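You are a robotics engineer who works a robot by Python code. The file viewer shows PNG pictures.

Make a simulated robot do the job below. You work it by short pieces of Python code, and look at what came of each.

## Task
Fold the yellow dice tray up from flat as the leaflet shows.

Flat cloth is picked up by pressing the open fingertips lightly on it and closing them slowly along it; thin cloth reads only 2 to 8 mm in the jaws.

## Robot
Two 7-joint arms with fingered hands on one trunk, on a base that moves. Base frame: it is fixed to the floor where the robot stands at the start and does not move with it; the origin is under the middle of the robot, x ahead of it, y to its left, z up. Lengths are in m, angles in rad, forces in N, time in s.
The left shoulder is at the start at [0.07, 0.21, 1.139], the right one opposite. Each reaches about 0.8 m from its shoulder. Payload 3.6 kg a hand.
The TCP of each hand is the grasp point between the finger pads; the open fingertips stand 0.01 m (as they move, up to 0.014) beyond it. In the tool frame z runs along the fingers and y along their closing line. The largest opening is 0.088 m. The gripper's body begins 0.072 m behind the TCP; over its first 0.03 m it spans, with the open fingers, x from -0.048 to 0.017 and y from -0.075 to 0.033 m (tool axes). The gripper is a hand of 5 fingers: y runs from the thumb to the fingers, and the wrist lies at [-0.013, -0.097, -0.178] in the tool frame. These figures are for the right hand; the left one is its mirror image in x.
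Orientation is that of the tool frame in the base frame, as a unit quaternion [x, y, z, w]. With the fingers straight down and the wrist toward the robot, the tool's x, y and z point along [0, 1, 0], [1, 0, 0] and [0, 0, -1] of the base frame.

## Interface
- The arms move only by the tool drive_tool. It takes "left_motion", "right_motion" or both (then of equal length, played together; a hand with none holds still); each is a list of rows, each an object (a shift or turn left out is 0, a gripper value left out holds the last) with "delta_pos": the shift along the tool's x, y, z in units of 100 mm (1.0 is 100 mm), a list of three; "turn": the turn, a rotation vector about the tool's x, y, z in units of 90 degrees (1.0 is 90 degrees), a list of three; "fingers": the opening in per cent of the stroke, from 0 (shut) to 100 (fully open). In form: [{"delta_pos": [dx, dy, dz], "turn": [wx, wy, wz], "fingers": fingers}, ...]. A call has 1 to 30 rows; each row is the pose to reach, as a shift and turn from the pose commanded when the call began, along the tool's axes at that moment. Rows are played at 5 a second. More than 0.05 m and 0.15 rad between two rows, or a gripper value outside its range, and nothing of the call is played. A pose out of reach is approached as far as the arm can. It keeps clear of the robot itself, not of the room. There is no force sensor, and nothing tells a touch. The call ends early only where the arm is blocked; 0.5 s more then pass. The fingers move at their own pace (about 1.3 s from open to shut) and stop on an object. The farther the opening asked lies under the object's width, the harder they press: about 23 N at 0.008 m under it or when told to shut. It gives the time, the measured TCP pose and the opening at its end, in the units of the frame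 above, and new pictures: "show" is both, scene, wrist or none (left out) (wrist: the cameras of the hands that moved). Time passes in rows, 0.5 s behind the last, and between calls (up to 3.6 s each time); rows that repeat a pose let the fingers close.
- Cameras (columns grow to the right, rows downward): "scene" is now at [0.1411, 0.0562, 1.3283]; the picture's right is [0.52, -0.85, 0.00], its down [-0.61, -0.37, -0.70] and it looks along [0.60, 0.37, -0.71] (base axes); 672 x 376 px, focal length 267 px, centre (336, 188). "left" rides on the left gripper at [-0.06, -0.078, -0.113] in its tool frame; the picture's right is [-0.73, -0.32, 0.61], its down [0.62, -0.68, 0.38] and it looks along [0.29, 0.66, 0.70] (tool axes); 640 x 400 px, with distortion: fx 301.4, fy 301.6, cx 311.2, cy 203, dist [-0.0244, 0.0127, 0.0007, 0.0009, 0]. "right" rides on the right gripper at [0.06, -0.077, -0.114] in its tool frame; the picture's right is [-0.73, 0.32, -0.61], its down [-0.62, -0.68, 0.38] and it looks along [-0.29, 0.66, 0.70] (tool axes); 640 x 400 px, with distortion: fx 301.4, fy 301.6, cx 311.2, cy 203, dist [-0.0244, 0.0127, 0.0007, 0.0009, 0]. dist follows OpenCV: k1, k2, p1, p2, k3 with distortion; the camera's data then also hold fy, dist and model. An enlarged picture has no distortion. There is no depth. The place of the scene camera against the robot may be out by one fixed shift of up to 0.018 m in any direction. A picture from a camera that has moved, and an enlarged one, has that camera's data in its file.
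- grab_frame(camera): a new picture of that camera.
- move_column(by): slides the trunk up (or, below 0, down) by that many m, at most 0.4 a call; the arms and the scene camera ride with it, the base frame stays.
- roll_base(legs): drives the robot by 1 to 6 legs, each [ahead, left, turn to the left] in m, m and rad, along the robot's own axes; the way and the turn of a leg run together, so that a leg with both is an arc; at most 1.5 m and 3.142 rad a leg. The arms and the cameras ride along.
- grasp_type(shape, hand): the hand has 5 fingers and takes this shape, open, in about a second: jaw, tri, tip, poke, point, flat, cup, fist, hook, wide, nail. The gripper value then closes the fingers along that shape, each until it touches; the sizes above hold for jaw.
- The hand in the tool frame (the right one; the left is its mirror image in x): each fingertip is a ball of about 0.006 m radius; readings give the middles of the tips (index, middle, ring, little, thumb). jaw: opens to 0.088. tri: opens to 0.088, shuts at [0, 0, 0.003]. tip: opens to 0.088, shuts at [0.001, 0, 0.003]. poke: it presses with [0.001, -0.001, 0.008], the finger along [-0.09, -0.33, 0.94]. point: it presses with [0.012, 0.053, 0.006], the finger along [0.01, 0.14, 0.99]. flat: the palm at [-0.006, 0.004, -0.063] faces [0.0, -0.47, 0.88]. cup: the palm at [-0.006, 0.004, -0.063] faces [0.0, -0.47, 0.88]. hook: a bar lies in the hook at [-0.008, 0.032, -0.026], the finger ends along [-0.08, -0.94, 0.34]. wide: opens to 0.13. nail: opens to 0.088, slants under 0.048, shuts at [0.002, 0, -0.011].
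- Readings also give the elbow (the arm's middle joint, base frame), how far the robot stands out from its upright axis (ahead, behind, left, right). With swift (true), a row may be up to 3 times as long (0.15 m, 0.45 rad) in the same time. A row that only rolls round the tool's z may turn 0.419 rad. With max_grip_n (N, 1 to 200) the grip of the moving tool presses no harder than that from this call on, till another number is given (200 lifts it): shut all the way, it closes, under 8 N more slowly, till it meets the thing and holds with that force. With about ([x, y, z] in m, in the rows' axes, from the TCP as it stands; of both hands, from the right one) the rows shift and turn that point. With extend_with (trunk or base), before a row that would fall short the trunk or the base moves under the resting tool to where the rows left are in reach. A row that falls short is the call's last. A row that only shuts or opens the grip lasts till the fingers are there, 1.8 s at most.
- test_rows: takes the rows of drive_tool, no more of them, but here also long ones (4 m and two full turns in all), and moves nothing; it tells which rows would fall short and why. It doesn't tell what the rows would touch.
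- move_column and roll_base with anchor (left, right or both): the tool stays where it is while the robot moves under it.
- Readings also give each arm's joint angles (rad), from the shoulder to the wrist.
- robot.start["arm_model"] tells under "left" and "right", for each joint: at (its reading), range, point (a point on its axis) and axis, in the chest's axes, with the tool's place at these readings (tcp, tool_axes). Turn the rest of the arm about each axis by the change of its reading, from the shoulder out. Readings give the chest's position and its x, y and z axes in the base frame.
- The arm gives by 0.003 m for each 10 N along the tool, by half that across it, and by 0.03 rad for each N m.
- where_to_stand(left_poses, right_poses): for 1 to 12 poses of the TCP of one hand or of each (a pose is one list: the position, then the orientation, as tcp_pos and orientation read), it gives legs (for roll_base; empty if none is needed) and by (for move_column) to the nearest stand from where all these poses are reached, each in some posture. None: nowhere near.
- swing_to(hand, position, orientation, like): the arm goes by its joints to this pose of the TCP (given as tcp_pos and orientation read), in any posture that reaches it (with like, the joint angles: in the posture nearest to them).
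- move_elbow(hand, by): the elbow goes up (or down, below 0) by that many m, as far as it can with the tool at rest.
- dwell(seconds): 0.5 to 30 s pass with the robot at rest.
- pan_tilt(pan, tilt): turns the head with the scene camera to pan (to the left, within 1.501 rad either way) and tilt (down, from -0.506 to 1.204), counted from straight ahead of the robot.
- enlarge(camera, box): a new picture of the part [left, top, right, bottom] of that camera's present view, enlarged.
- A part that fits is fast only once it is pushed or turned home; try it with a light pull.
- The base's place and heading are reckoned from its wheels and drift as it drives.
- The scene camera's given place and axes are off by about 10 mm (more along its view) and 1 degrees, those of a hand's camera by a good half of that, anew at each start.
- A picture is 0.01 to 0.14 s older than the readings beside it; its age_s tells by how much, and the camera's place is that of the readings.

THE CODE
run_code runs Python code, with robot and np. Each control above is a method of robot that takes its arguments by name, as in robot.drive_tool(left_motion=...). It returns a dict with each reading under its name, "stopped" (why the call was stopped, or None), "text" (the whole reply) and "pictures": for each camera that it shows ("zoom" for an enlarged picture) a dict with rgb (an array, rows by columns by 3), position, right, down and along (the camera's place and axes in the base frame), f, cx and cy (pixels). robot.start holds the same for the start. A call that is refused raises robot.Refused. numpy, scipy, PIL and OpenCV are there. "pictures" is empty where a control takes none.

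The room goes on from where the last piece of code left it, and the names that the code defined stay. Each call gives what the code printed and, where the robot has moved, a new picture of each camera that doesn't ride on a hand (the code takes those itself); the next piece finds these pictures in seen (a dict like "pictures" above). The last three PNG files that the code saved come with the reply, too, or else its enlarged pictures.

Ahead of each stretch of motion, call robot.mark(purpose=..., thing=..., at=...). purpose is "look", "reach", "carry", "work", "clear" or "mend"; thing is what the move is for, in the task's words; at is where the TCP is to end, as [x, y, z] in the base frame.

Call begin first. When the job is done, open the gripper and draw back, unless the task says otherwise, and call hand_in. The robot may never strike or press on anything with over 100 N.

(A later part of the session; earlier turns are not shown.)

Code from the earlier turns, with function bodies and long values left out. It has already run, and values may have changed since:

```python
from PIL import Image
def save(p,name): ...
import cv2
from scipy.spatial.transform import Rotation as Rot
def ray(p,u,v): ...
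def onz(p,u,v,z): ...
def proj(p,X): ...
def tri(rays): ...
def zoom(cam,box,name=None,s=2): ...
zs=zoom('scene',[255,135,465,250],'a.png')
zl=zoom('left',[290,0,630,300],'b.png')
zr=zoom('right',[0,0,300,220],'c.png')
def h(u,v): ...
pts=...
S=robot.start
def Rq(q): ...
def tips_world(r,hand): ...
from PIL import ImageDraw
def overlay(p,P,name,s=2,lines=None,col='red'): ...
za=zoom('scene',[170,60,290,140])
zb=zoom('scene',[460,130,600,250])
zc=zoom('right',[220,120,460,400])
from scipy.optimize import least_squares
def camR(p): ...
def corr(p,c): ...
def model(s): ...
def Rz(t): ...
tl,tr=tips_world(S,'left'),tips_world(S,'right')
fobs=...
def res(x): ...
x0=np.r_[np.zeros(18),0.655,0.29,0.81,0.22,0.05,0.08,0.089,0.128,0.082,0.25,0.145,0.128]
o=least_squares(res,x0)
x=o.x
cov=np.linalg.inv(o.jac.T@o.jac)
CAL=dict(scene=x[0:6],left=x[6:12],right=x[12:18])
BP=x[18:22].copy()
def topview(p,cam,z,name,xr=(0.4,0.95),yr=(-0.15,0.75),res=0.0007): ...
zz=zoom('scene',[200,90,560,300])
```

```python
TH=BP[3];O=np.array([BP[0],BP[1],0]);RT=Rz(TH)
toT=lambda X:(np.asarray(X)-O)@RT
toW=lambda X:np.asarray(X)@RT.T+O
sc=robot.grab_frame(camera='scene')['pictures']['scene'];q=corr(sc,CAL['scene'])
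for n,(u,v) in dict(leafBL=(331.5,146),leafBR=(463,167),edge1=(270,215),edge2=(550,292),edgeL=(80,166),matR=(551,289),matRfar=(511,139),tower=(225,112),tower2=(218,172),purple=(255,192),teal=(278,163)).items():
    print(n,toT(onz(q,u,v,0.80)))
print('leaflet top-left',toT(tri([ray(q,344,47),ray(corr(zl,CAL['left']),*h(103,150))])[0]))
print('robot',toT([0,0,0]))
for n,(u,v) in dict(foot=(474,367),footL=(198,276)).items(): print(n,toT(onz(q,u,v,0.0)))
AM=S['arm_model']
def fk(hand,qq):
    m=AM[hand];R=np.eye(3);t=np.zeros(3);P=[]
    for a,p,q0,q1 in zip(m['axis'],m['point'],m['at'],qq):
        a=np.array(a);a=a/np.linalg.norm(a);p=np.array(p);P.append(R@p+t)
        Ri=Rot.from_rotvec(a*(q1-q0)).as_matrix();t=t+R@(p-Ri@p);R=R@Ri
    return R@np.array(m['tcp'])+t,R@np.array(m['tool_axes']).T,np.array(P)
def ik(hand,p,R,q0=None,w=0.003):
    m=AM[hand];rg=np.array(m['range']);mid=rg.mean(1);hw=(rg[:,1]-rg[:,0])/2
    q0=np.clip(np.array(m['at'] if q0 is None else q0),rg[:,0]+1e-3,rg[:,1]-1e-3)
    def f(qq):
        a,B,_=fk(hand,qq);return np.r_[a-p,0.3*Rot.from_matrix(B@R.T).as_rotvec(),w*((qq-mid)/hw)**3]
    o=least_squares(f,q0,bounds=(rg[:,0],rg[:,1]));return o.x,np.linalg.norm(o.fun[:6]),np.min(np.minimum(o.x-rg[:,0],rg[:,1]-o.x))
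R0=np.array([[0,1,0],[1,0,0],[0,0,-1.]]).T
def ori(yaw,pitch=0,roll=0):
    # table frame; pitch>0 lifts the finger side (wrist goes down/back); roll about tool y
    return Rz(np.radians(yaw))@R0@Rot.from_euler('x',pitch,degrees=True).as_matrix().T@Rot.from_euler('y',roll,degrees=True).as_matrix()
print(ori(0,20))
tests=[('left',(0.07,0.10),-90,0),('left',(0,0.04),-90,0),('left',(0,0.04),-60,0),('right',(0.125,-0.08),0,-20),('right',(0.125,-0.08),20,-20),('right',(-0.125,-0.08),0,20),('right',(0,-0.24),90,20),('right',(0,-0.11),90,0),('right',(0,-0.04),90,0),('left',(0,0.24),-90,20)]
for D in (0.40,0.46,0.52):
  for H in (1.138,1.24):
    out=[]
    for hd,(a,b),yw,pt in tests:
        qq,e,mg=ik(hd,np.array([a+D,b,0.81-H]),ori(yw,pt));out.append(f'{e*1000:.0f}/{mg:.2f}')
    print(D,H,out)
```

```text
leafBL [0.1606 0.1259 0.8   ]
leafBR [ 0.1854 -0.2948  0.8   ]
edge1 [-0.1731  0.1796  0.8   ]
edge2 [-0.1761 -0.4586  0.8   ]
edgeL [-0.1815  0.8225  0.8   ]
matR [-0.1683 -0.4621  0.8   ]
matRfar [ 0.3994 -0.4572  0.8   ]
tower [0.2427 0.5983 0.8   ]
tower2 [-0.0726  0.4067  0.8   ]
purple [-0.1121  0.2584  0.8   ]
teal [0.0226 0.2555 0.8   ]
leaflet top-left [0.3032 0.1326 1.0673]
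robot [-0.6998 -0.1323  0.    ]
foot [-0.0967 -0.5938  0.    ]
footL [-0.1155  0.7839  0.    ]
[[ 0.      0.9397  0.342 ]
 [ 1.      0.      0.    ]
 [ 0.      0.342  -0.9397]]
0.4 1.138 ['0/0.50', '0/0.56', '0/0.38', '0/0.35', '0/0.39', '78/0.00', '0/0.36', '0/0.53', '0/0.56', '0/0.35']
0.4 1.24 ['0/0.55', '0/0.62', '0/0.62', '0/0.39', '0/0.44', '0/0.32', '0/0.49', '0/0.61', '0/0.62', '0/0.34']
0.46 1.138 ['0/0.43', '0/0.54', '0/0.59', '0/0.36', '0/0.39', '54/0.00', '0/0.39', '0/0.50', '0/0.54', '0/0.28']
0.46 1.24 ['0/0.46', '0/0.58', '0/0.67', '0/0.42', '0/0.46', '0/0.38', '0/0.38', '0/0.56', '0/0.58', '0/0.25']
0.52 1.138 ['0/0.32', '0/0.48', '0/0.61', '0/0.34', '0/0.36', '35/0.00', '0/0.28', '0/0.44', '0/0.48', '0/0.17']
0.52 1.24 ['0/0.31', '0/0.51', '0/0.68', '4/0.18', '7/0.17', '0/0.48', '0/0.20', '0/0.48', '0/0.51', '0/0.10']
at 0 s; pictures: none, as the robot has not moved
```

```python
tgt=toW([-0.52,-0.07,0])[:2]-np.array(S['robot x, y, heading'][:2]);dth=TH-S['robot x, y, heading'][2]
leg=Rz(-dth/2-S['robot x, y, heading'][2])[:2,:2]@tgt/np.sinc(dth/2/np.pi);print(leg,dth)
robot.mark(purpose='reach',thing='yellow dice tray',at=[float(v) for v in toW([-0.12,0.33,1.2])])
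r=robot.move_column(by=0.09)
r=robot.roll_base(legs=[[float(leg[0]),float(leg[1]),float(dth)]]);print(r['text'])
r=robot.pan_tilt(pan=0.0,tilt=1.0);LAST=r;print(r['text'])
P1={c:robot.grab_frame(camera=c)['pictures'][c] for c in('scene','left','right')}
save(P1['left'],'b.png');save(P1['right'],'c.png')
```

```text
[0.1707 0.0819] 0.22528494762291532
t: 4.3
left_tcp_pos: [0.4543, 0.5847, 1.2038]
left_orientation: [0.622, 0.783, 0.0, 0.0]
left_gripper_width: 0.0879
left_shape: jaw
left_fingertips: [[-0.0049, 0.0493, 0.0014], [0.0088, 0.0505, 0.0026], [0.0229, 0.0499, 0.0003], [0.0353, 0.0484, -0.0163], [0.0004, -0.05, 0.0018]]
left_joint angles: [0.641, 2.012, -0.351, 2.112, 1.808, -1.058, 0.4]
left_elbow: [0.0669, 0.5808, 1.3444]
right_tcp_pos: [0.5837, 0.1907, 1.2007]
right_orientation: [0.623, 0.783, -0.001, 0.001]
right_gripper_width: 0.0876
right_shape: jaw
right_fingertips: [[0.0053, 0.0491, 0.0022], [-0.0098, 0.0503, 0.0027], [-0.0232, 0.0504, 0.0001], [-0.0361, 0.0485, -0.0152], [-0.0003, -0.0495, 0.0006]]
right_joint angles: [2.26, 0.419, -1.747, 2.049, 1.532, -1.412, 1.632]
right_elbow: [0.5203, -0.1366, 1.4099]
trunk travel left (down, up): [-0.764, 0.176]
robot x, y, heading: [0.1595, 0.0948, 0.229]
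stands out: [0.5, 0.267, 0.566, 0.368]
chest position: [0.1589, 0.0987, 1.229]
chest axes: [[0.974, 0.2267, -0.0018], [-0.2267, 0.974, -0.0013], [0.0015, 0.0016, 1.0]]
head pan, tilt: [0.55, 0.794]
t: 5.7
left_tcp_pos: [0.4541, 0.5846, 1.2039]
left_orientation: [0.622, 0.783, 0.0, 0.0]
left_gripper_width: 0.0879
left_shape: jaw
left_fingertips: [[-0.0049, 0.0493, 0.0014], [0.0088, 0.0505, 0.0026], [0.0229, 0.0499, 0.0003], [0.0353, 0.0484, -0.0163], [0.0004, -0.05, 0.0018]]
left_joint angles: [0.642, 2.014, -0.353, 2.112, 1.808, -1.058, 0.4]
left_elbow: [0.0669, 0.5808, 1.3444]
right_tcp_pos: [0.5835, 0.1907, 1.2008]
right_orientation: [0.623, 0.783, -0.001, 0.001]
right_gripper_width: 0.0876
right_shape: jaw
right_fingertips: [[0.0053, 0.0491, 0.0022], [-0.0098, 0.0503, 0.0027], [-0.0232, 0.0504, 0.0001], [-0.0361, 0.0485, -0.0152], [-0.0003, -0.0495, 0.0006]]
right_joint angles: [2.26, 0.419, -1.747, 2.049, 1.532, -1.414, 1.632]
right_elbow: [0.5203, -0.1366, 1.4099]
trunk travel left (down, up): [-0.764, 0.176]
robot x, y, heading: [0.1595, 0.0948, 0.229]
stands out: [0.499, 0.267, 0.566, 0.368]
chest position: [0.1589, 0.0988, 1.229]
chest axes: [[0.974, 0.2267, -0.0018], [-0.2267, 0.974, -0.0013], [0.0015, 0.0017, 1.0]]
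head pan, tilt: [0.0, 1.002]
at 6 s; pictures: scene, b.png, c.png
```

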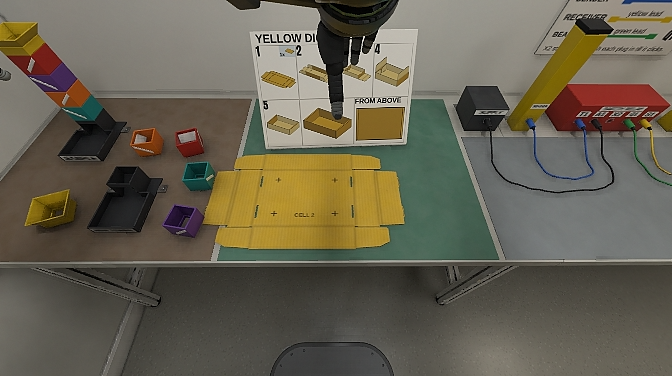

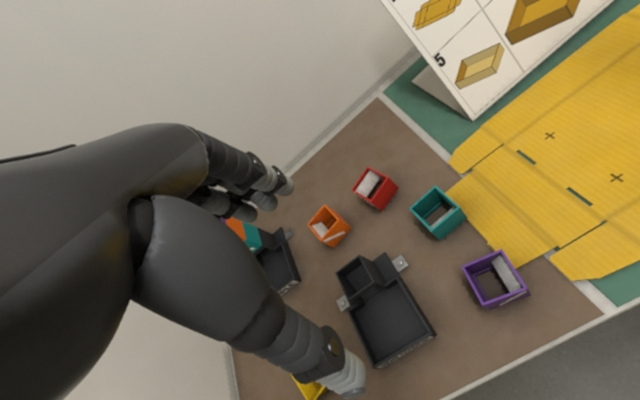

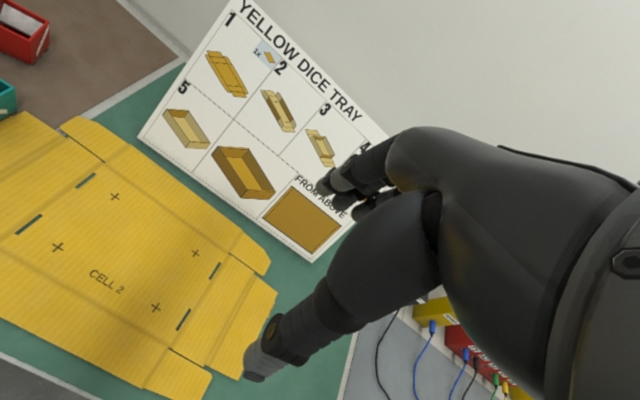

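```python
z4=zoom('scene',[350,38,425,100],'a.png')
zs2=zoom('scene',[195,140,415,260],'b.png')
zr2=zoom('right',[0,110,290,400],'c.png')
```

```text
at 6 s; pictures: a.png, b.png, c.png
```

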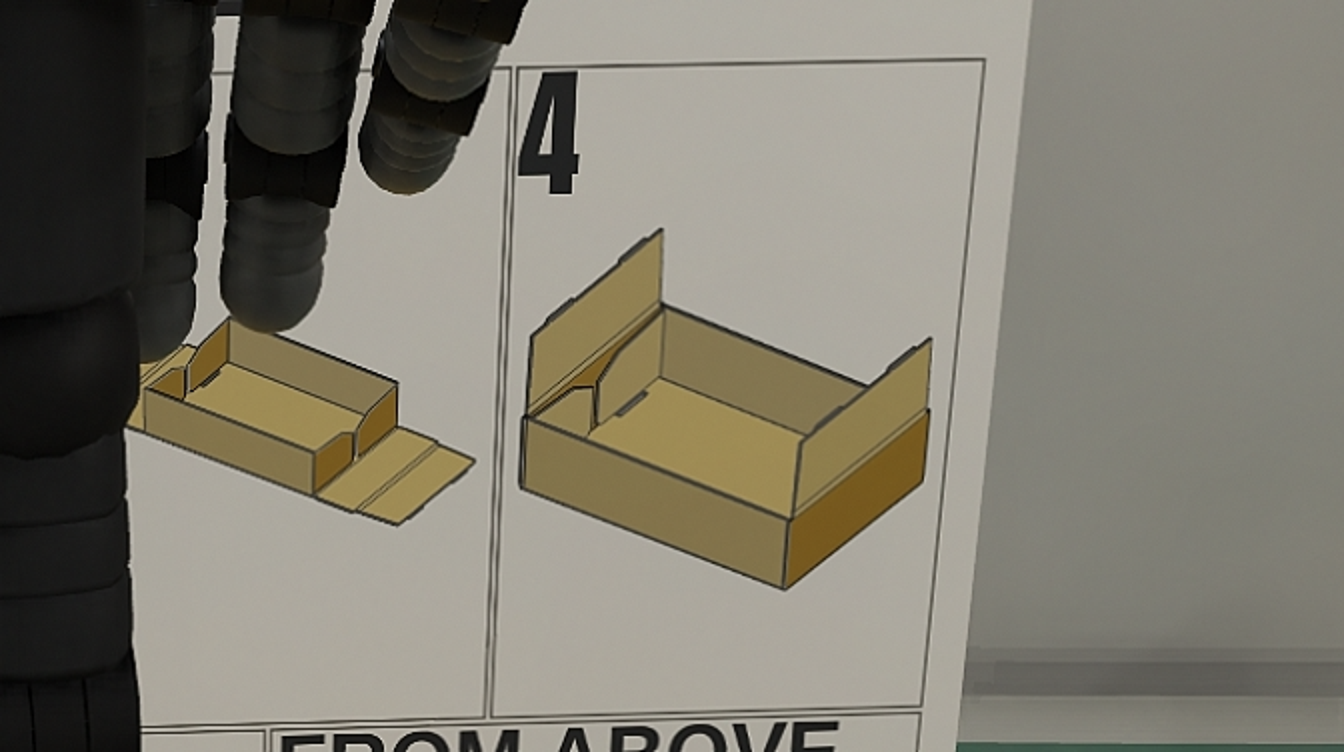

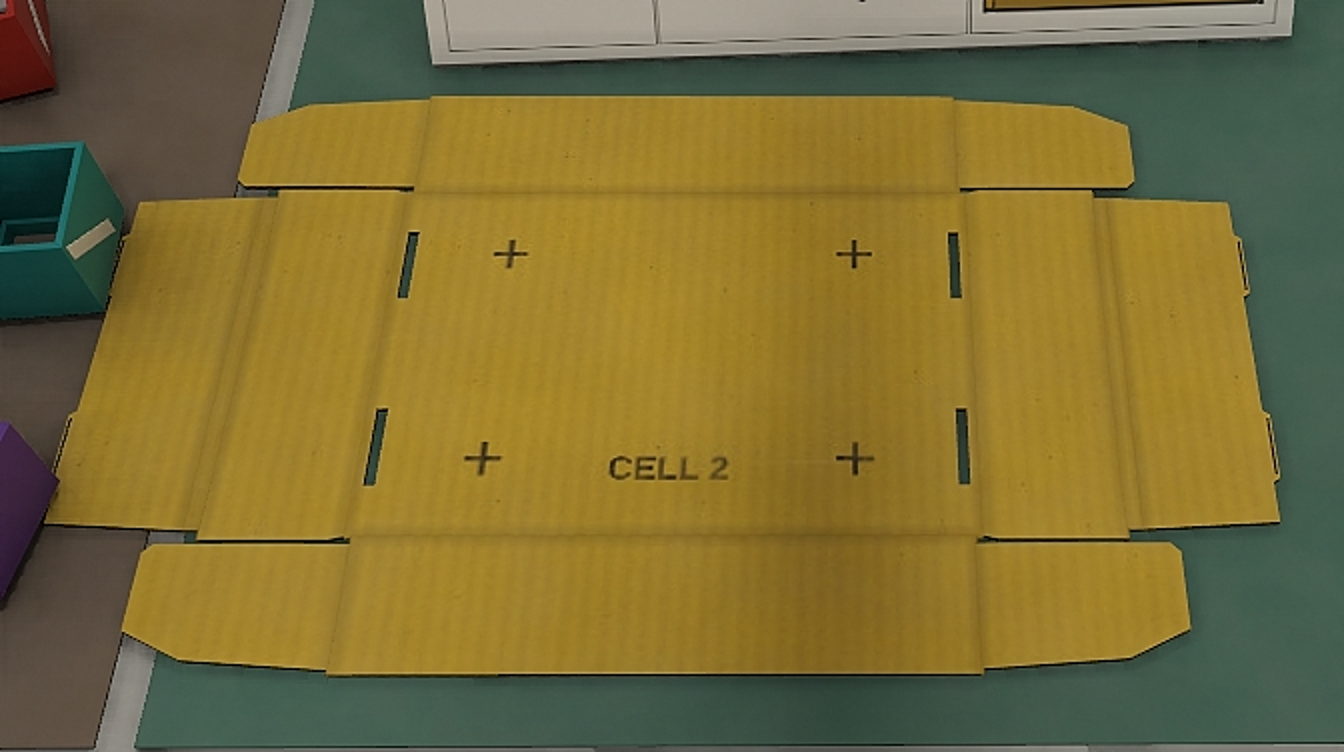

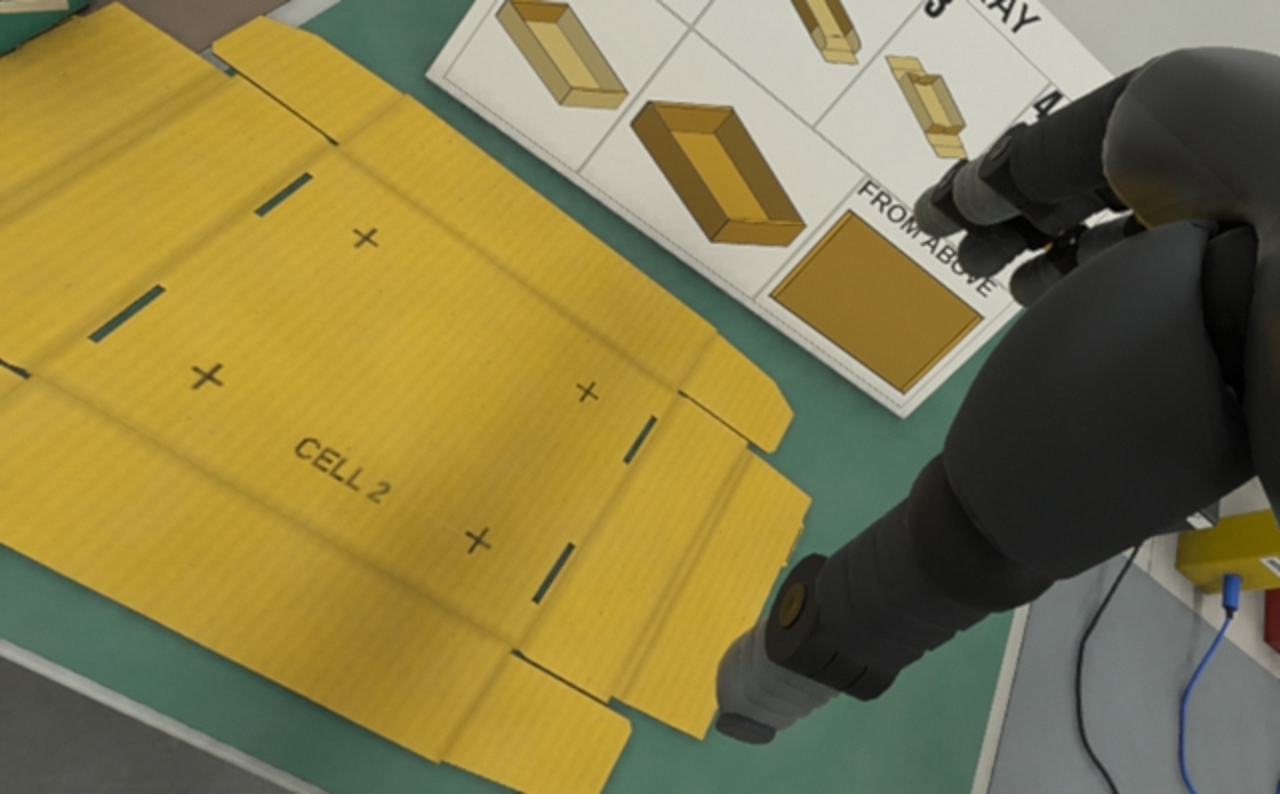

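```python
zl2=zoom('left',[430,80,640,300],'a.png')
z5=zoom('scene',[345,165,425,250],'b.png')
z6=zoom('scene',[300,10,400,125],'c.png')
```

```text
at 6 s; pictures: a.png, b.png, c.png
```

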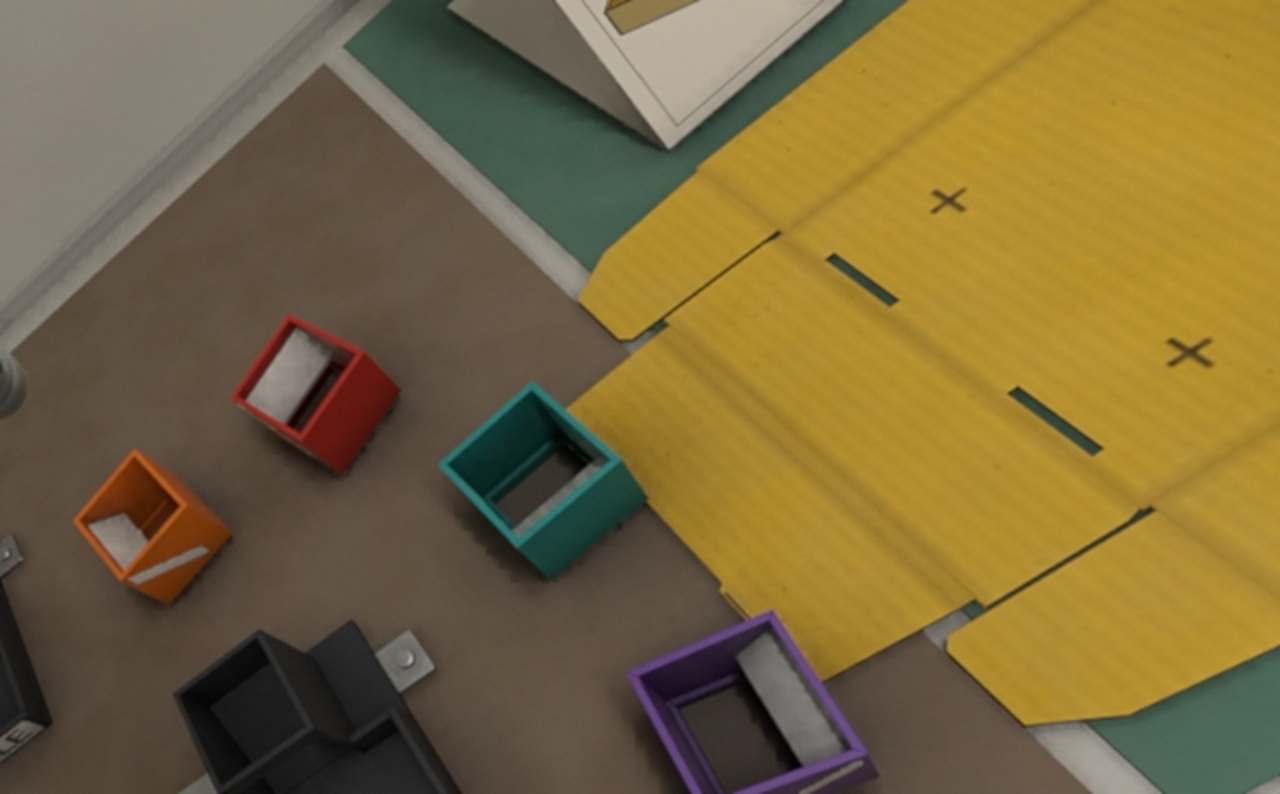

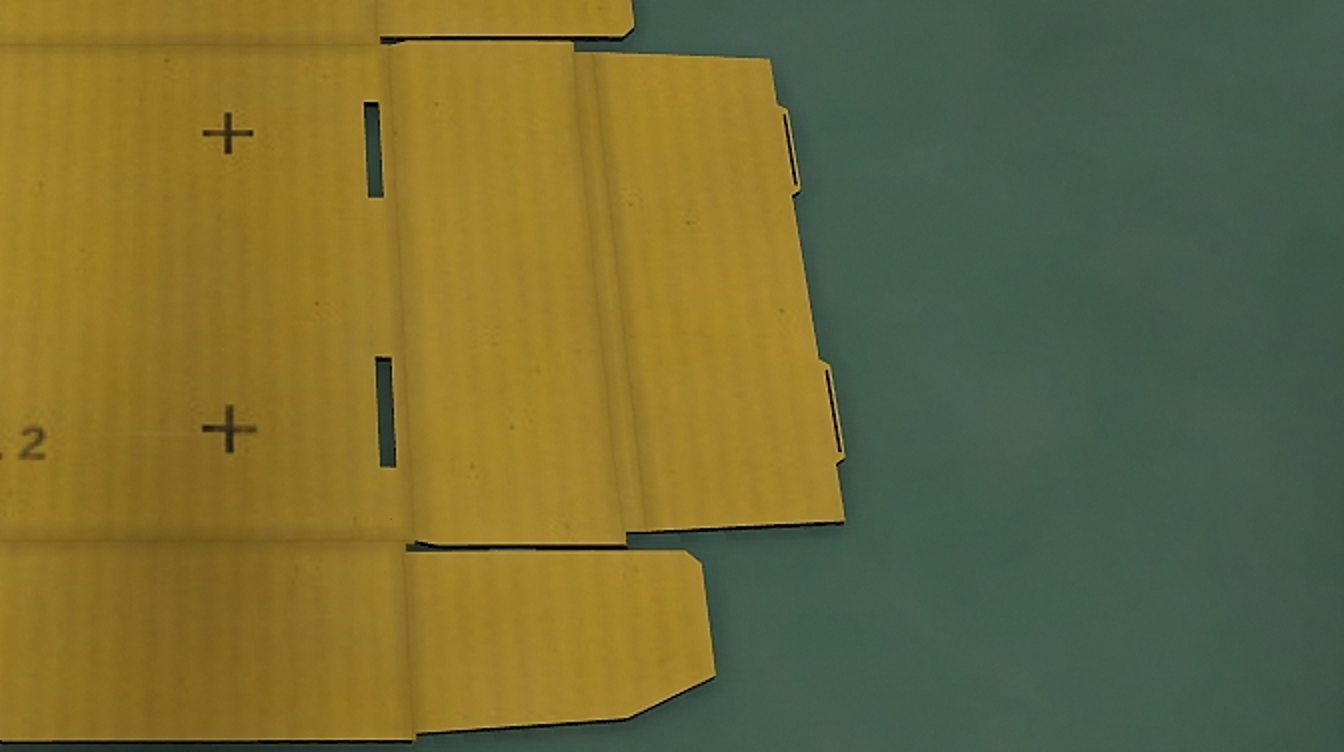

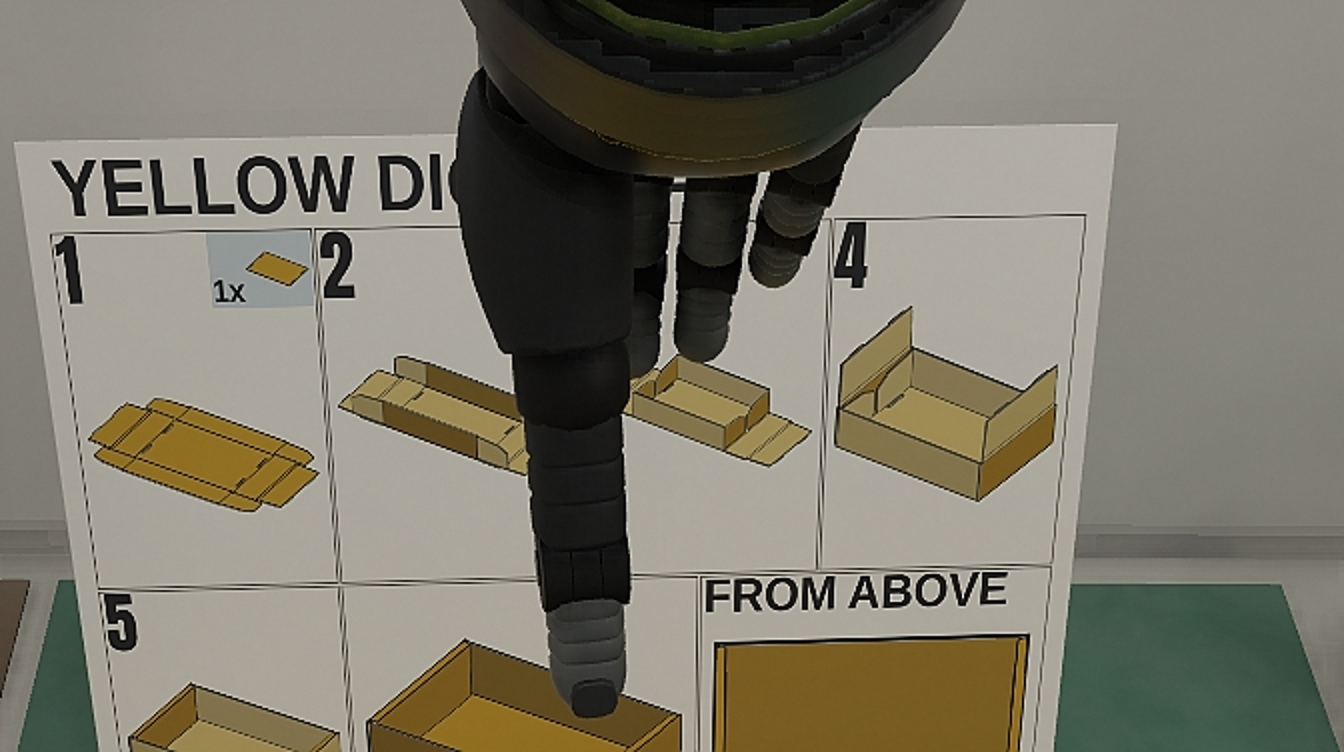

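```python
OBS=[]
for k,v in pts.items():
    for n,p,q_ in zip(('scene','left','right'),(zs,zl,zr),v):
        if q_ and k[0] in 'cew': OBS.append((0,n,p,k,h(*q_)))
def add(ep,n,p,d):
    for k,q_ in d.items(): OBS.append((ep,n,p,k,h(*q_)))
add(1,'scene',zs2,dict(cFL=(511,254),cFR=(854,254),cNL=(483,458),cNR=(855,458),eFL=(139,202),eFR=(1229,203),eNL=(45,522),eNR=(1280,521),wFL=(431,97),wFR=(953,98),wNL=(327,674),wNR=(983,673)))
add(1,'right',zr2,dict(cFL=(365,238),cFR=(587,392),cNL=(207,376),cNR=(478,540),eFL=(120,3),eFR=(812,498),eNR=(703,739),wFL=(408,94),wFR=(716,327),wNR=(441,763)))
add(1,'left',zl2,dict(cFL=(949,200),cNL=(1190,352),wFL=(697,170)))
FOBS=[(0,n,p,X,h(*q_)) for n,p,X,q_ in fobs]
tr1=tips_world(LAST,'right')
FOBS+=[(1,'scene',z6,tr1[4],h(586,680)),(1,'scene',z6,tr1[2],h(701,335)),(1,'scene',z6,tr1[3],h(773,264))]
HEAD={0:0.002,1:0.229}
def corr2(p,n,x,ep=1):
    i=dict(scene=0,left=6,right=12)[n];q=corr(p,x[i:i+6])
    if n=='scene': q['position']=q['position']+Rz(HEAD.get(ep,0.229))@x[18:21]
    return q
ZPRIOR=None
def bundle(x0,nep):
    def res(x):
        M=model(x[22:30]);r=[]
        for ep,n,p,k,uv in OBS:
            px,py,th=x[30+3*ep:33+3*ep]
            X=np.array([px,py,x[21]])+Rz(th)@M[k];d=np.linalg.norm(X-p['position'])
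            r+=list((proj(corr2(p,n,x,ep),X)[0]-uv)/p['f']*d/(0.0005 if k[0]=='c' else 0.001))
        for ep,n,p,X,uv in FOBS:
            d=np.linalg.norm(X-p['position'])
            r+=list((proj(corr2(p,n,x,ep),X)[0]-uv)/p['f']*d/0.0012)
        r+=list(x[0:3]/0.008)+list(x[3:6]/0.015)+list(x[18:21]/0.01)
        for o in (6,12): r+=list(x[o:o+3]/0.004)+list(x[o+3:o+6]/0.008)
        if ZPRIOR: r.append((x[21]-ZPRIOR)/0.0005)
        return np.array(r)
    o=least_squares(res,x0);sd=np.sqrt(np.diag(np.linalg.inv(o.jac.T@o.jac)))
    print(o.x[:18].reshape(3,6),o.x[18:21]);print('z',o.x[21],sd[21],'shape',o.x[22:30]);print(o.x[30:].reshape(-1,3),sd[30:]);print('rms',np.sqrt(np.mean(o.fun**2)),np.abs(o.fun).max())
    return o.x
XB=bundle(np.r_[x[:18],0,0,0,0.802,x[22:30],0.652,0.2865,0.227,0.652,0.2865,0.227],2)
def setT(px,py,th):
    global TH,O,RT
    TH=th;O=np.array([px,py,0]);RT=Rz(th)
setT(*XB[33:36])
q=corr2(zs2,'scene',XB)
for n,uv in dict(slotF1=(948,232),slotF2=(961,297),slotN1=(956,408),slotN2=(970,484),crF=(700,192),crN=(700,535),crR=(977,350),wallR=(961,188),br1=(1094,192),br1n=(1130,538),br2=(1109,200),br2n=(1142,527),tab=(1250,290),earF1=(1128,127),earF2=(1134,185),earF3=(1073,106),earN=(1190,628),earN2=(1181,548),mat=(700,747),leafL=(434,66),leafR=(1292,37)).items(): print(n,toT(onz(q,*h(*uv),XB[21])))
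```

```text
Traceback (most recent call last):
  File "code12", line 36, in <module>
    XB=bundle(np.r_[x[:18],0,0,0,0.802,x[22:30],0.652,0.2865,0.227,0.652,0.2865,0.227],2)
  File "code12", line 33, in bundle
    o=least_squares(res,x0);sd=np.sqrt(np.diag(np.linalg.inv(o.jac.T@o.jac)))
                                               ~~~~~~~~~~~~~^^^^^^^^^^^^^^^
numpy.linalg.LinAlgError: Singular matrix
at 6 s; pictures: none, as the robot has not moved
```

```python
def bundle(x0,nep):
    def res(x):
        M=model(x[22:30]);r=[]
        for ep,n,p,k,uv in OBS:
            px,py,th=x[30+3*ep:33+3*ep]
            X=np.array([px,py,x[21]])+Rz(th)@M[k];d=np.linalg.norm(X-p['position'])
            r+=list((proj(corr2(p,n,x,ep),X)[0]-uv)/p['f']*d/(0.0005 if k[0]=='c' else 0.001))
        for ep,n,p,X,uv in FOBS:
            d=np.linalg.norm(X-p['position'])
            r+=list((proj(corr2(p,n,x,ep),X)[0]-uv)/p['f']*d/0.0012)
        r+=list(x[0:3]/0.008)+list(x[3:6]/0.015)+list(x[18:21]/0.01)
        for o in (6,12): r+=list(x[o:o+3]/0.004)+list(x[o+3:o+6]/0.008)
        if ZPRIOR: r.append((x[21]-ZPRIOR)/0.0005)
        return np.array(r)
    o=least_squares(res,x0);sd=np.sqrt(np.diag(np.linalg.pinv(o.jac.T@o.jac)))
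    print(o.x[:18].reshape(3,6),o.x[18:21]);print('z',o.x[21],sd[21],'shape',o.x[22:30]);print(o.x[30:].reshape(-1,3),sd[30:]);print('rms',np.sqrt(np.mean(o.fun**2)),np.abs(o.fun).max())
    return o.x
XB=bundle(np.r_[x[:18],0,0,0,0.802,x[22:30],0.652,0.2865,0.227,0.652,0.2865,0.227],2)
def setT(px,py,th):
    global TH,O,RT
    TH=th;O=np.array([px,py,0]);RT=Rz(th)
setT(*XB[33:36])
q=corr2(zs2,'scene',XB)
for n,uv in dict(slotF1=(948,232),slotF2=(961,297),slotN1=(956,408),slotN2=(970,484),crF=(700,192),crN=(700,535),crR=(977,350),wallR=(961,188),br1=(1094,192),br1n=(1130,538),br2=(1109,200),br2n=(1142,527),tab=(1250,290),earF1=(1128,127),earF2=(1134,185),earF3=(1073,106),earN=(1190,628),earN2=(1181,548),mat=(700,747),leafL=(434,66),leafR=(1292,37)).items(): print(n,toT(onz(q,*h(*uv),XB[21])))
```

```text
code13:15: RuntimeWarning: invalid value encountered in sqrt
  o=least_squares(res,x0);sd=np.sqrt(np.diag(np.linalg.pinv(o.jac.T@o.jac)))
[[ 0.0037 -0.0009 -0.0004  0.0171  0.0071 -0.0007]
 [ 0.0056  0.0017  0.0046 -0.0043  0.0106  0.0022]
 [ 0.0024  0.0035 -0.0017  0.0058 -0.0083 -0.0056]] [ 0.0103 -0.0003  0.0023]
z 0.812903421310401 0.0021751668160315913 shape [ 0.0506  0.0755 -5.8496 -5.2403  0.0791  0.2441  0.141   0.1229]
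[[0.6426 0.2834 0.2323]
 [0.6438 0.2834 0.2305]] [0.0018 0.0008 0.0023 0.0013 0.0006 0.0023]
rms 0.8899768865096426 3.12531770214409
slotF1 [ 0.0629 -0.1173  0.8129]
slotF2 [ 0.0281 -0.1218  0.8129]
slotN1 [-0.0272 -0.1175  0.8129]
slotN2 [-0.0624 -0.1218  0.8129]
crF [ 0.0853 -0.006   0.8129]
crN [-0.0847 -0.0143  0.8129]
crR [ 0.0011 -0.1275  0.8129]
wallR [ 0.0875 -0.1241  0.8129]
br1 [ 0.0853 -0.1843  0.8129]
br1n [-0.0864 -0.1841  0.8129]
br2 [ 0.0807 -0.1907  0.8129]
br2n [-0.0816 -0.1893  0.8129]
tab [ 0.0317 -0.2478  0.8129]
earF1 [ 0.1233 -0.2034  0.8129]
earF2 [ 0.0893 -0.2029  0.8129]
earF3 [ 0.136  -0.1787  0.8129]
earN [-0.1241 -0.2034  0.8129]
earN2 [-0.0907 -0.2037  0.8129]
mat [-0.1697 -0.0184  0.8129]
leafL [0.1607 0.1244 0.8129]
leafR [ 0.1798 -0.2886  0.8129]
at 6 s; pictures: none, as the robot has not moved
```

```python
from scipy.spatial.transform import Slerp
CMD={hd:(np.array(LAST[hd+'_tcp_pos']),Rq(LAST[hd+'_orientation'])) for hd in('left','right')}
FING={'left':100.,'right':100.}
def W(a,b,z,yaw=0,pitch=0,roll=0,f=None): return (toW([a,b,z]),RT@ori(yaw,pitch,roll),f)
def resample(hand,wps,n=None,step=0.04,astep=0.13,ease=True):
    P=[CMD[hand][0]]+[w[0] for w in wps];Rs=[CMD[hand][1]]+[w[1] for w in wps];F=[FING[hand]]
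    for w in wps: F.append(F[-1] if w[2] is None else w[2])
    L=[max(np.linalg.norm(P[i+1]-P[i])/step,Rot.from_matrix(Rs[i].T@Rs[i+1]).magnitude()/astep,1e-3) for i in range(len(wps))]
    s=np.r_[0,np.cumsum(L)];need=int(np.ceil(s[-1]+(1 if ease else 0)))
    if n is None: return max(need,1)
    if ease and n>2:
        w=np.ones(n);w[0]=w[-1]=0.5;t=np.cumsum(w)/w.sum()*s[-1]
    else: t=np.arange(1,n+1)/n*s[-1]
    t=np.clip(t,0,s[-1]);sl=Slerp(s,Rot.from_matrix(np.array(Rs)));P=np.array(P)
    return [(np.array([np.interp(x,s,P[:,k]) for k in range(3)]),sl(x).as_matrix(),float(np.interp(x,s,F))) for x in t]
def torows(hand,poses):
    p0,R0_=CMD[hand]
    return [dict(delta_pos=[float(v) for v in R0_.T@(p-p0)*10],turn=[float(v) for v in Rot.from_matrix(R0_.T@R).as_rotvec()/(np.pi/2)],**({} if f is None else dict(fingers=float(np.clip(f,0,100))))) for p,R,f in poses]
def report(r,hands=('left','right')):
    print('t',r['t'],'stopped:',r['stopped'])
    for hd in hands:
        p=np.array(r[hd+'_tcp_pos']);R=Rq(r[hd+'_orientation'])
        print(hd,'T',toT(p),'err mm',((p-CMD[hd][0])@RT*1000).round(1),'rot',(Rot.from_matrix(R@CMD[hd][1].T).as_rotvec()@RT).round(3),'w',r[hd+'_gripper_width'],'q',r[hd+'_joint angles'],'elbow',toT(r[hd+'_elbow']).round(2))
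def play(left=None,right=None,test=False,**kw):
    global LAST
    a={}
    if left: a['left_motion']=torows('left',left)
    if right: a['right_motion']=torows('right',right)
    if test:
        r=robot.test_rows(**a);print(r['text']);return r
    r=robot.drive_tool(**a,**kw);LAST=r
    for hd,ps in(('left',left),('right',right)):
        if ps:
            CMD[hd]=(ps[-1][0],ps[-1][1])
            for p in ps:
                if p[2] is not None: FING[hd]=p[2]
    report(r)
    ex=[l for l in r['text'].split('\n') if not any(l.startswith(k) for k in('t:','left_','right_','trunk','robot x','stands','chest','head'))]
    if ex: print('NOTE',ex)
    return r
def go(left=None,right=None,step=0.04,astep=0.13,test=False,n=None,**kw):
    ws={k:v for k,v in(('left',left),('right',right)) if v}
    n=n or max(resample(k,v,None,step,astep) for k,v in ws.items())
    return play(**{k:resample(k,v,n,step,astep) for k,v in ws.items()},test=test,**kw)
def mark(purpose,thing,w): robot.mark(purpose=purpose,thing=thing,at=[float(v) for v in (w[0] if isinstance(w,tuple) else w)])
def pics(*cams):
    out={}
    for c in cams:
        out[c]=robot.grab_frame(camera=c)['pictures'][c];im=Image.fromarray(out[c]['rgb']);im.resize((im.width*2,im.height*2),Image.BICUBIC).save(c+'.png')
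    return out
wl=W(-0.014,0.05,0.85,-90);wr=W(0.055,-0.17,0.88,0,-15,f=45)
t=go(left=[wl],right=[wr],test=True)
```

```text
every row is in reach
left fingertips at the last pose, as now bent (base frame): [[0.624, 0.278, 0.849], [0.638, 0.28, 0.848], [0.651, 0.283, 0.851], [0.663, 0.288, 0.867], [0.606, 0.375, 0.85]]
right fingertips at the last pose, as now bent (base frame): [[0.78, 0.145, 0.866], [0.784, 0.132, 0.865], [0.788, 0.118, 0.868], [0.793, 0.106, 0.883], [0.688, 0.119, 0.893]]
at 6 s; pictures: scene
```

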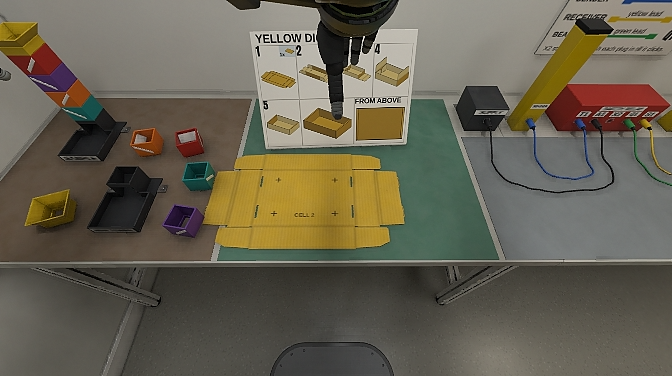

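```python
mark('reach','yellow dice tray',wl)
r=robot.grasp_type(shape='nail',hand='right');print(r['right_fingertips'],r['right_gripper_width'])
r=go(left=[wl],right=[wr]);print(r['right_fingertips'],r['left_fingertips'])
P2=pics('left','right')
```

```text
[[-0.0004, 0.0494, 0.0021], [-0.0073, -0.004, -0.0359], [-0.0212, -0.0052, -0.0423], [-0.0309, -0.0082, -0.0461], [-0.0003, -0.0495, 0.0006]] 0.0882
t 10.7 stopped: None
left T [-0.0165  0.049   0.8506] err mm [-2.5 -1.   0.6] rot [-0.006  0.001 -0.004] w 0.0879 q [0.714, 0.609, -0.883, 1.478, 1.445, -1.234, -1.045] elbow [-0.26  0.29  1.04]
right T [ 0.0565 -0.1696  0.8808] err mm [1.5 0.4 0.8] rot [ 0.    -0.003  0.002] w 0.04 q [1.646, 0.393, -2.19, 1.466, 1.272, -0.829, 1.285] elbow [-0.16 -0.38  1.23]
NOTE ["left joints allow a turn about the tool's z of: [1.396, -1.571]", "right joints allow a turn about the tool's z of: [1.222, -1.571]"]
[[0.0008, 0.0252, -0.0115], [-0.0076, -0.0021, -0.0393], [-0.0215, -0.006, -0.0471], [-0.0313, -0.0074, -0.0517], [0.001, -0.0265, -0.0109]] [[-0.0049, 0.0493, 0.0014], [0.0088, 0.0505, 0.0026], [0.0229, 0.0499, 0.0003], [0.0353, 0.0484, -0.0163], [0.0004, -0.05, 0.0018]]
at 11 s; pictures: scene, left.png, right.png
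```

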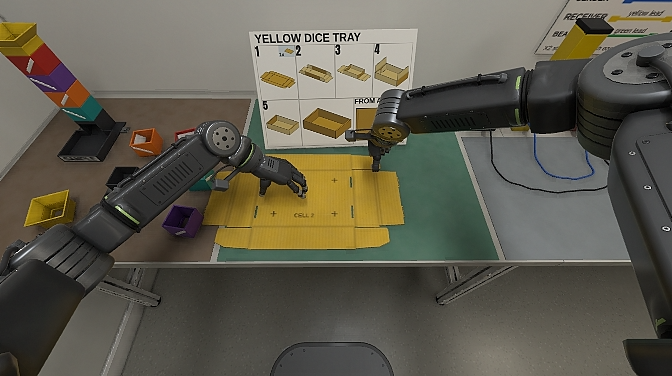

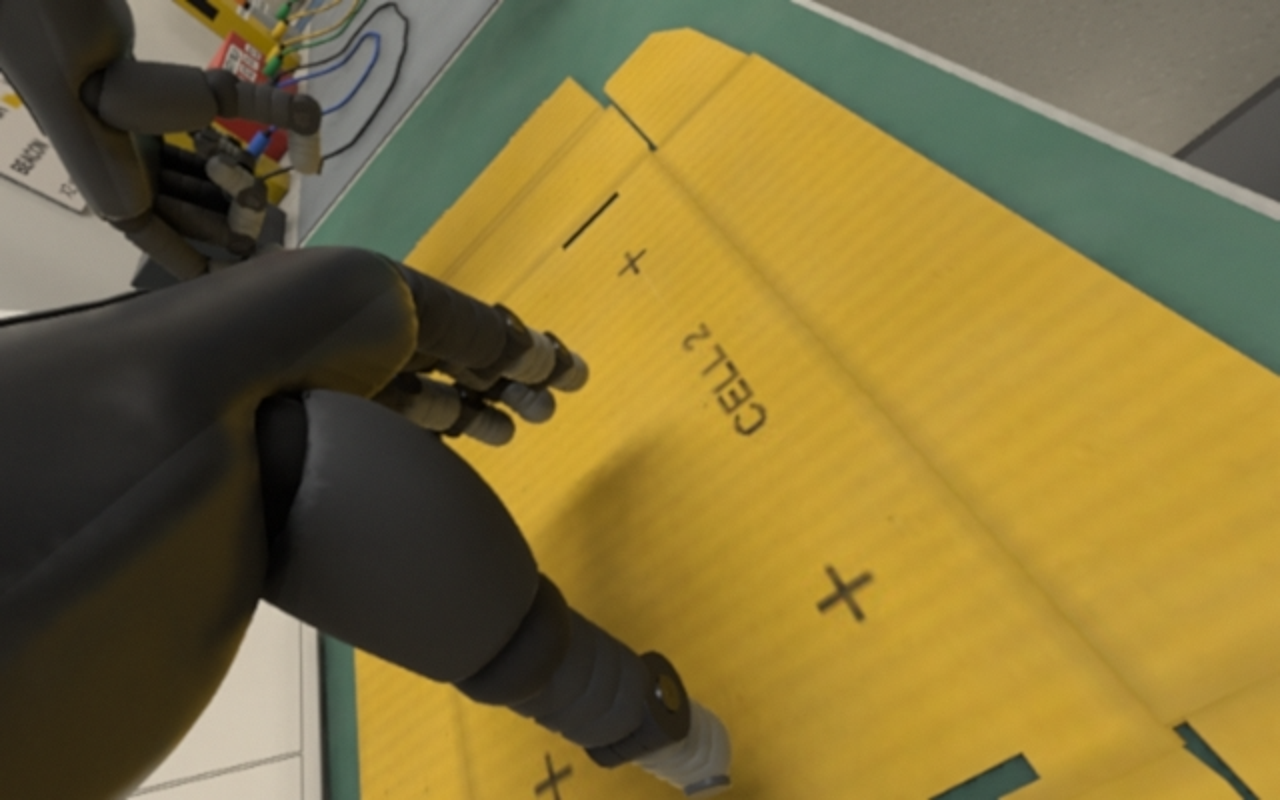

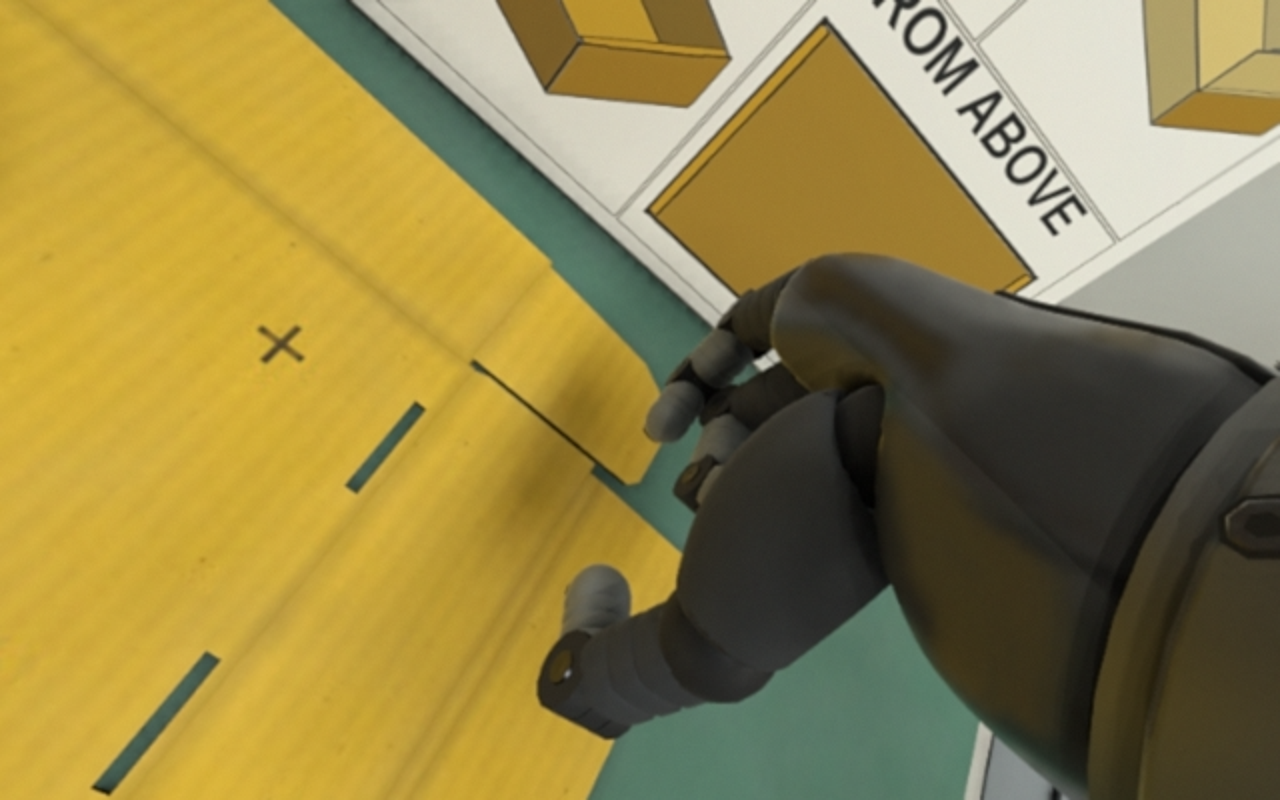

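```python
add(1,'left',P2['left'],dict(cNL=(845,594),cNR=(632,263),cFL=(553,777),wNR=(755,53),eNR=(570,77)))
add(1,'right',P2['right'],dict(cFR=(281,343),wFR=(551,262)))
XB[24:26]=0.087,0.124
XB=bundle(XB,2)
zn=zoom('left',[40,10,200,140],'a.png')
zq=zoom('scene',[240,130,420,230],'b.png')
```

```text
[[-0.0001 -0.0033 -0.      0.0163  0.0123 -0.0004]
 [ 0.0049  0.0006  0.0095 -0.0071  0.0067  0.0028]
 [ 0.0007  0.0036  0.0019  0.0077 -0.002  -0.0035]] [ 0.0096 -0.0027  0.0012]
z 0.8017208414848757 0.0008467073117652656 shape [ 0.0517  0.0769 17.1647  1.1275  0.0806  0.2486  0.1439  0.1252]
[[0.6536 0.2863 0.2321]
 [0.6516 0.2841 0.2285]] [0.0006 0.0005 0.0017 0.0004 0.0004 0.0015]
rms 1.0003537556399587 3.7669430768096186
at 11 s; pictures: a.png, b.png
```

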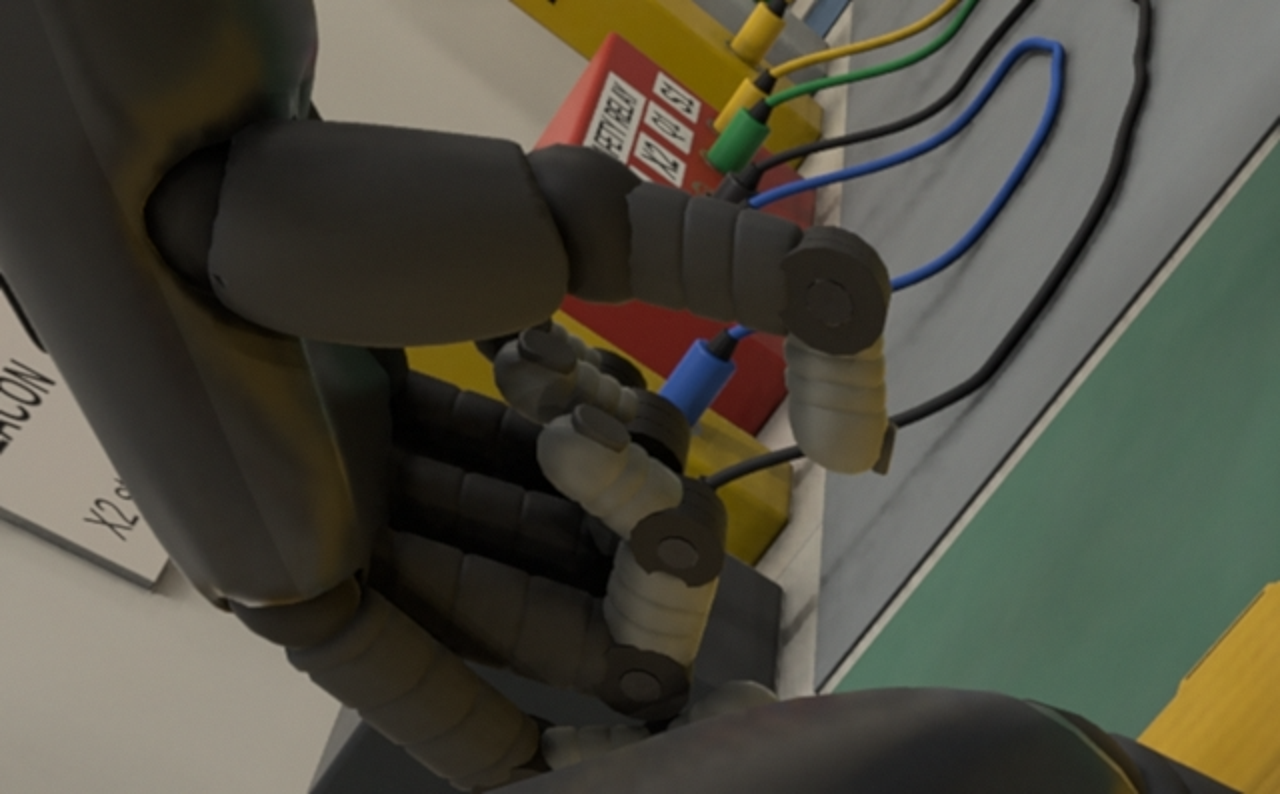

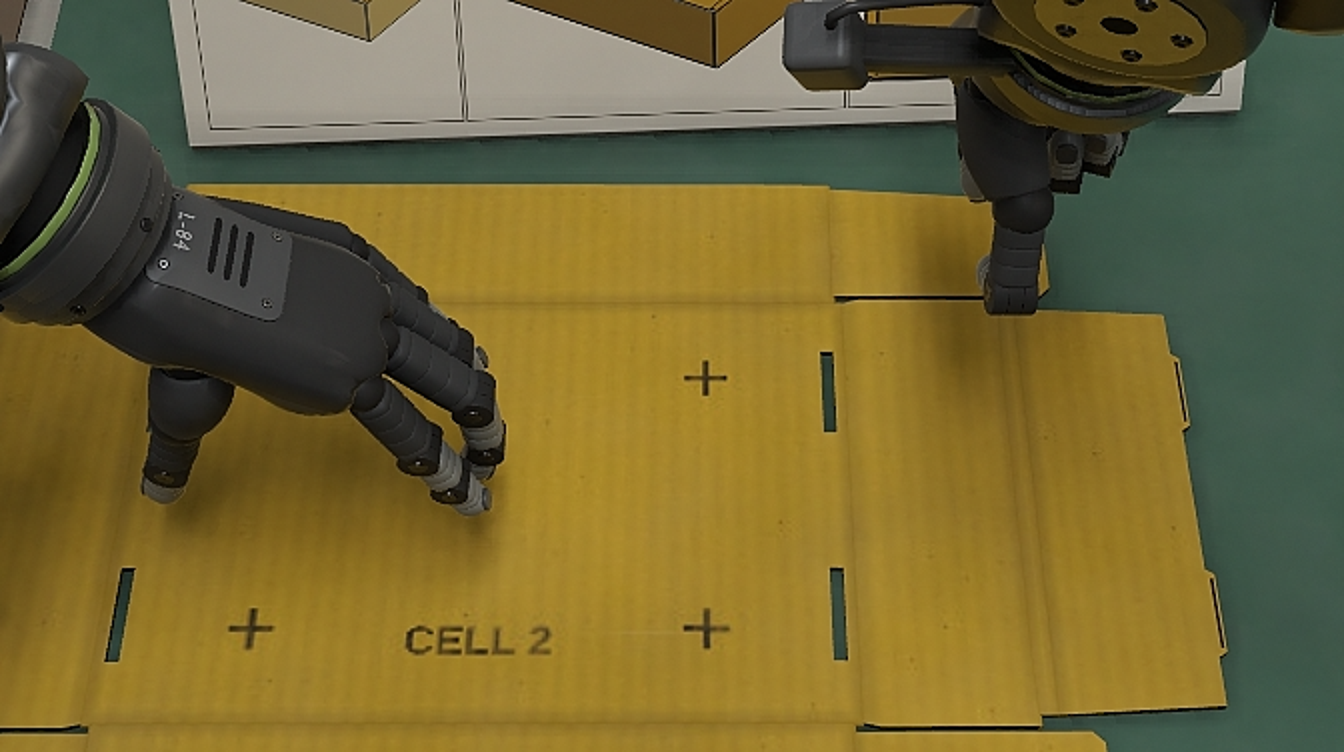

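```python
setT(*XB[33:36])
def meas(r,hd): return np.array(r[hd+'_tcp_pos']),Rq(r[hd+'_orientation'])
pr,Rr=meas(LAST,'right')
def ontool(q,u,v,x,pr,Rr):
    o,d=ray(q,u,v);o=Rr.T@(o-pr);d=Rr.T@d;return o+d*(x-o[0])/d[0]
q=corr2(zn,'left',XB)
print(proj(q,tips_world(LAST,'right'))*2)
for n,uv,xx in [('ball',(838,428),0.001),('IP',(828,300),0.008),('nailtip',(886,472),0.001),('nailroot',(895,425),0.001),('tipend',(838,473),0.001),('padside',(790,410),0.001),('IPback',(890,300),0.001),('MCP',(585,225),0.001),('thumbroot',(200,215),0.001)]:
    print(n,ontool(q,*h(*uv),xx,pr,Rr))
q=corr2(P2['right'],'right',XB)
print(proj(q,tips_world(LAST,'right'))*2)
for n,uv,xx in [('ball',(597,592),0.001),('IP',(560,665),0.008),('iball',(665,421),0.001),('iDIP',(683,375),0.006),('iPIP',(730,318),0.007)]:
    print(n,ontool(q,*h(*uv),xx,pr,Rr))
zi=zoom('right',[260,130,420,380],'a.png')
```

```text
[[729.8981 708.7397]
 [569.4338 455.0396]
 [523.8317 367.7388]
 [497.5574 318.6313]
 [833.4504 419.1079]]
ball [ 0.001  -0.0255 -0.0101]
IP [ 0.008  -0.045  -0.0167]
nailtip [ 0.001  -0.022  -0.0026]
nailroot [ 0.001  -0.0294 -0.0035]
tipend [ 0.001  -0.019  -0.0083]
padside [ 0.001  -0.0252 -0.0163]
IPback [ 0.001  -0.0463 -0.0092]
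MCP [ 0.001 -0.038 -0.044]
thumbroot [ 0.001  -0.0189 -0.0806]
[[669.3316 413.4368]
 [754.6585 481.7706]
 [829.9782 528.0647]
 [882.0099 557.4729]
 [595.7221 591.712 ]]
ball [ 0.001  -0.0265 -0.0112]
IP [ 0.008  -0.0463 -0.0218]
iball [ 0.001   0.0228 -0.0109]
iDIP [ 0.006   0.0299 -0.02  ]
iPIP [ 0.007   0.0418 -0.0335]
at 11 s; pictures: a.png
```

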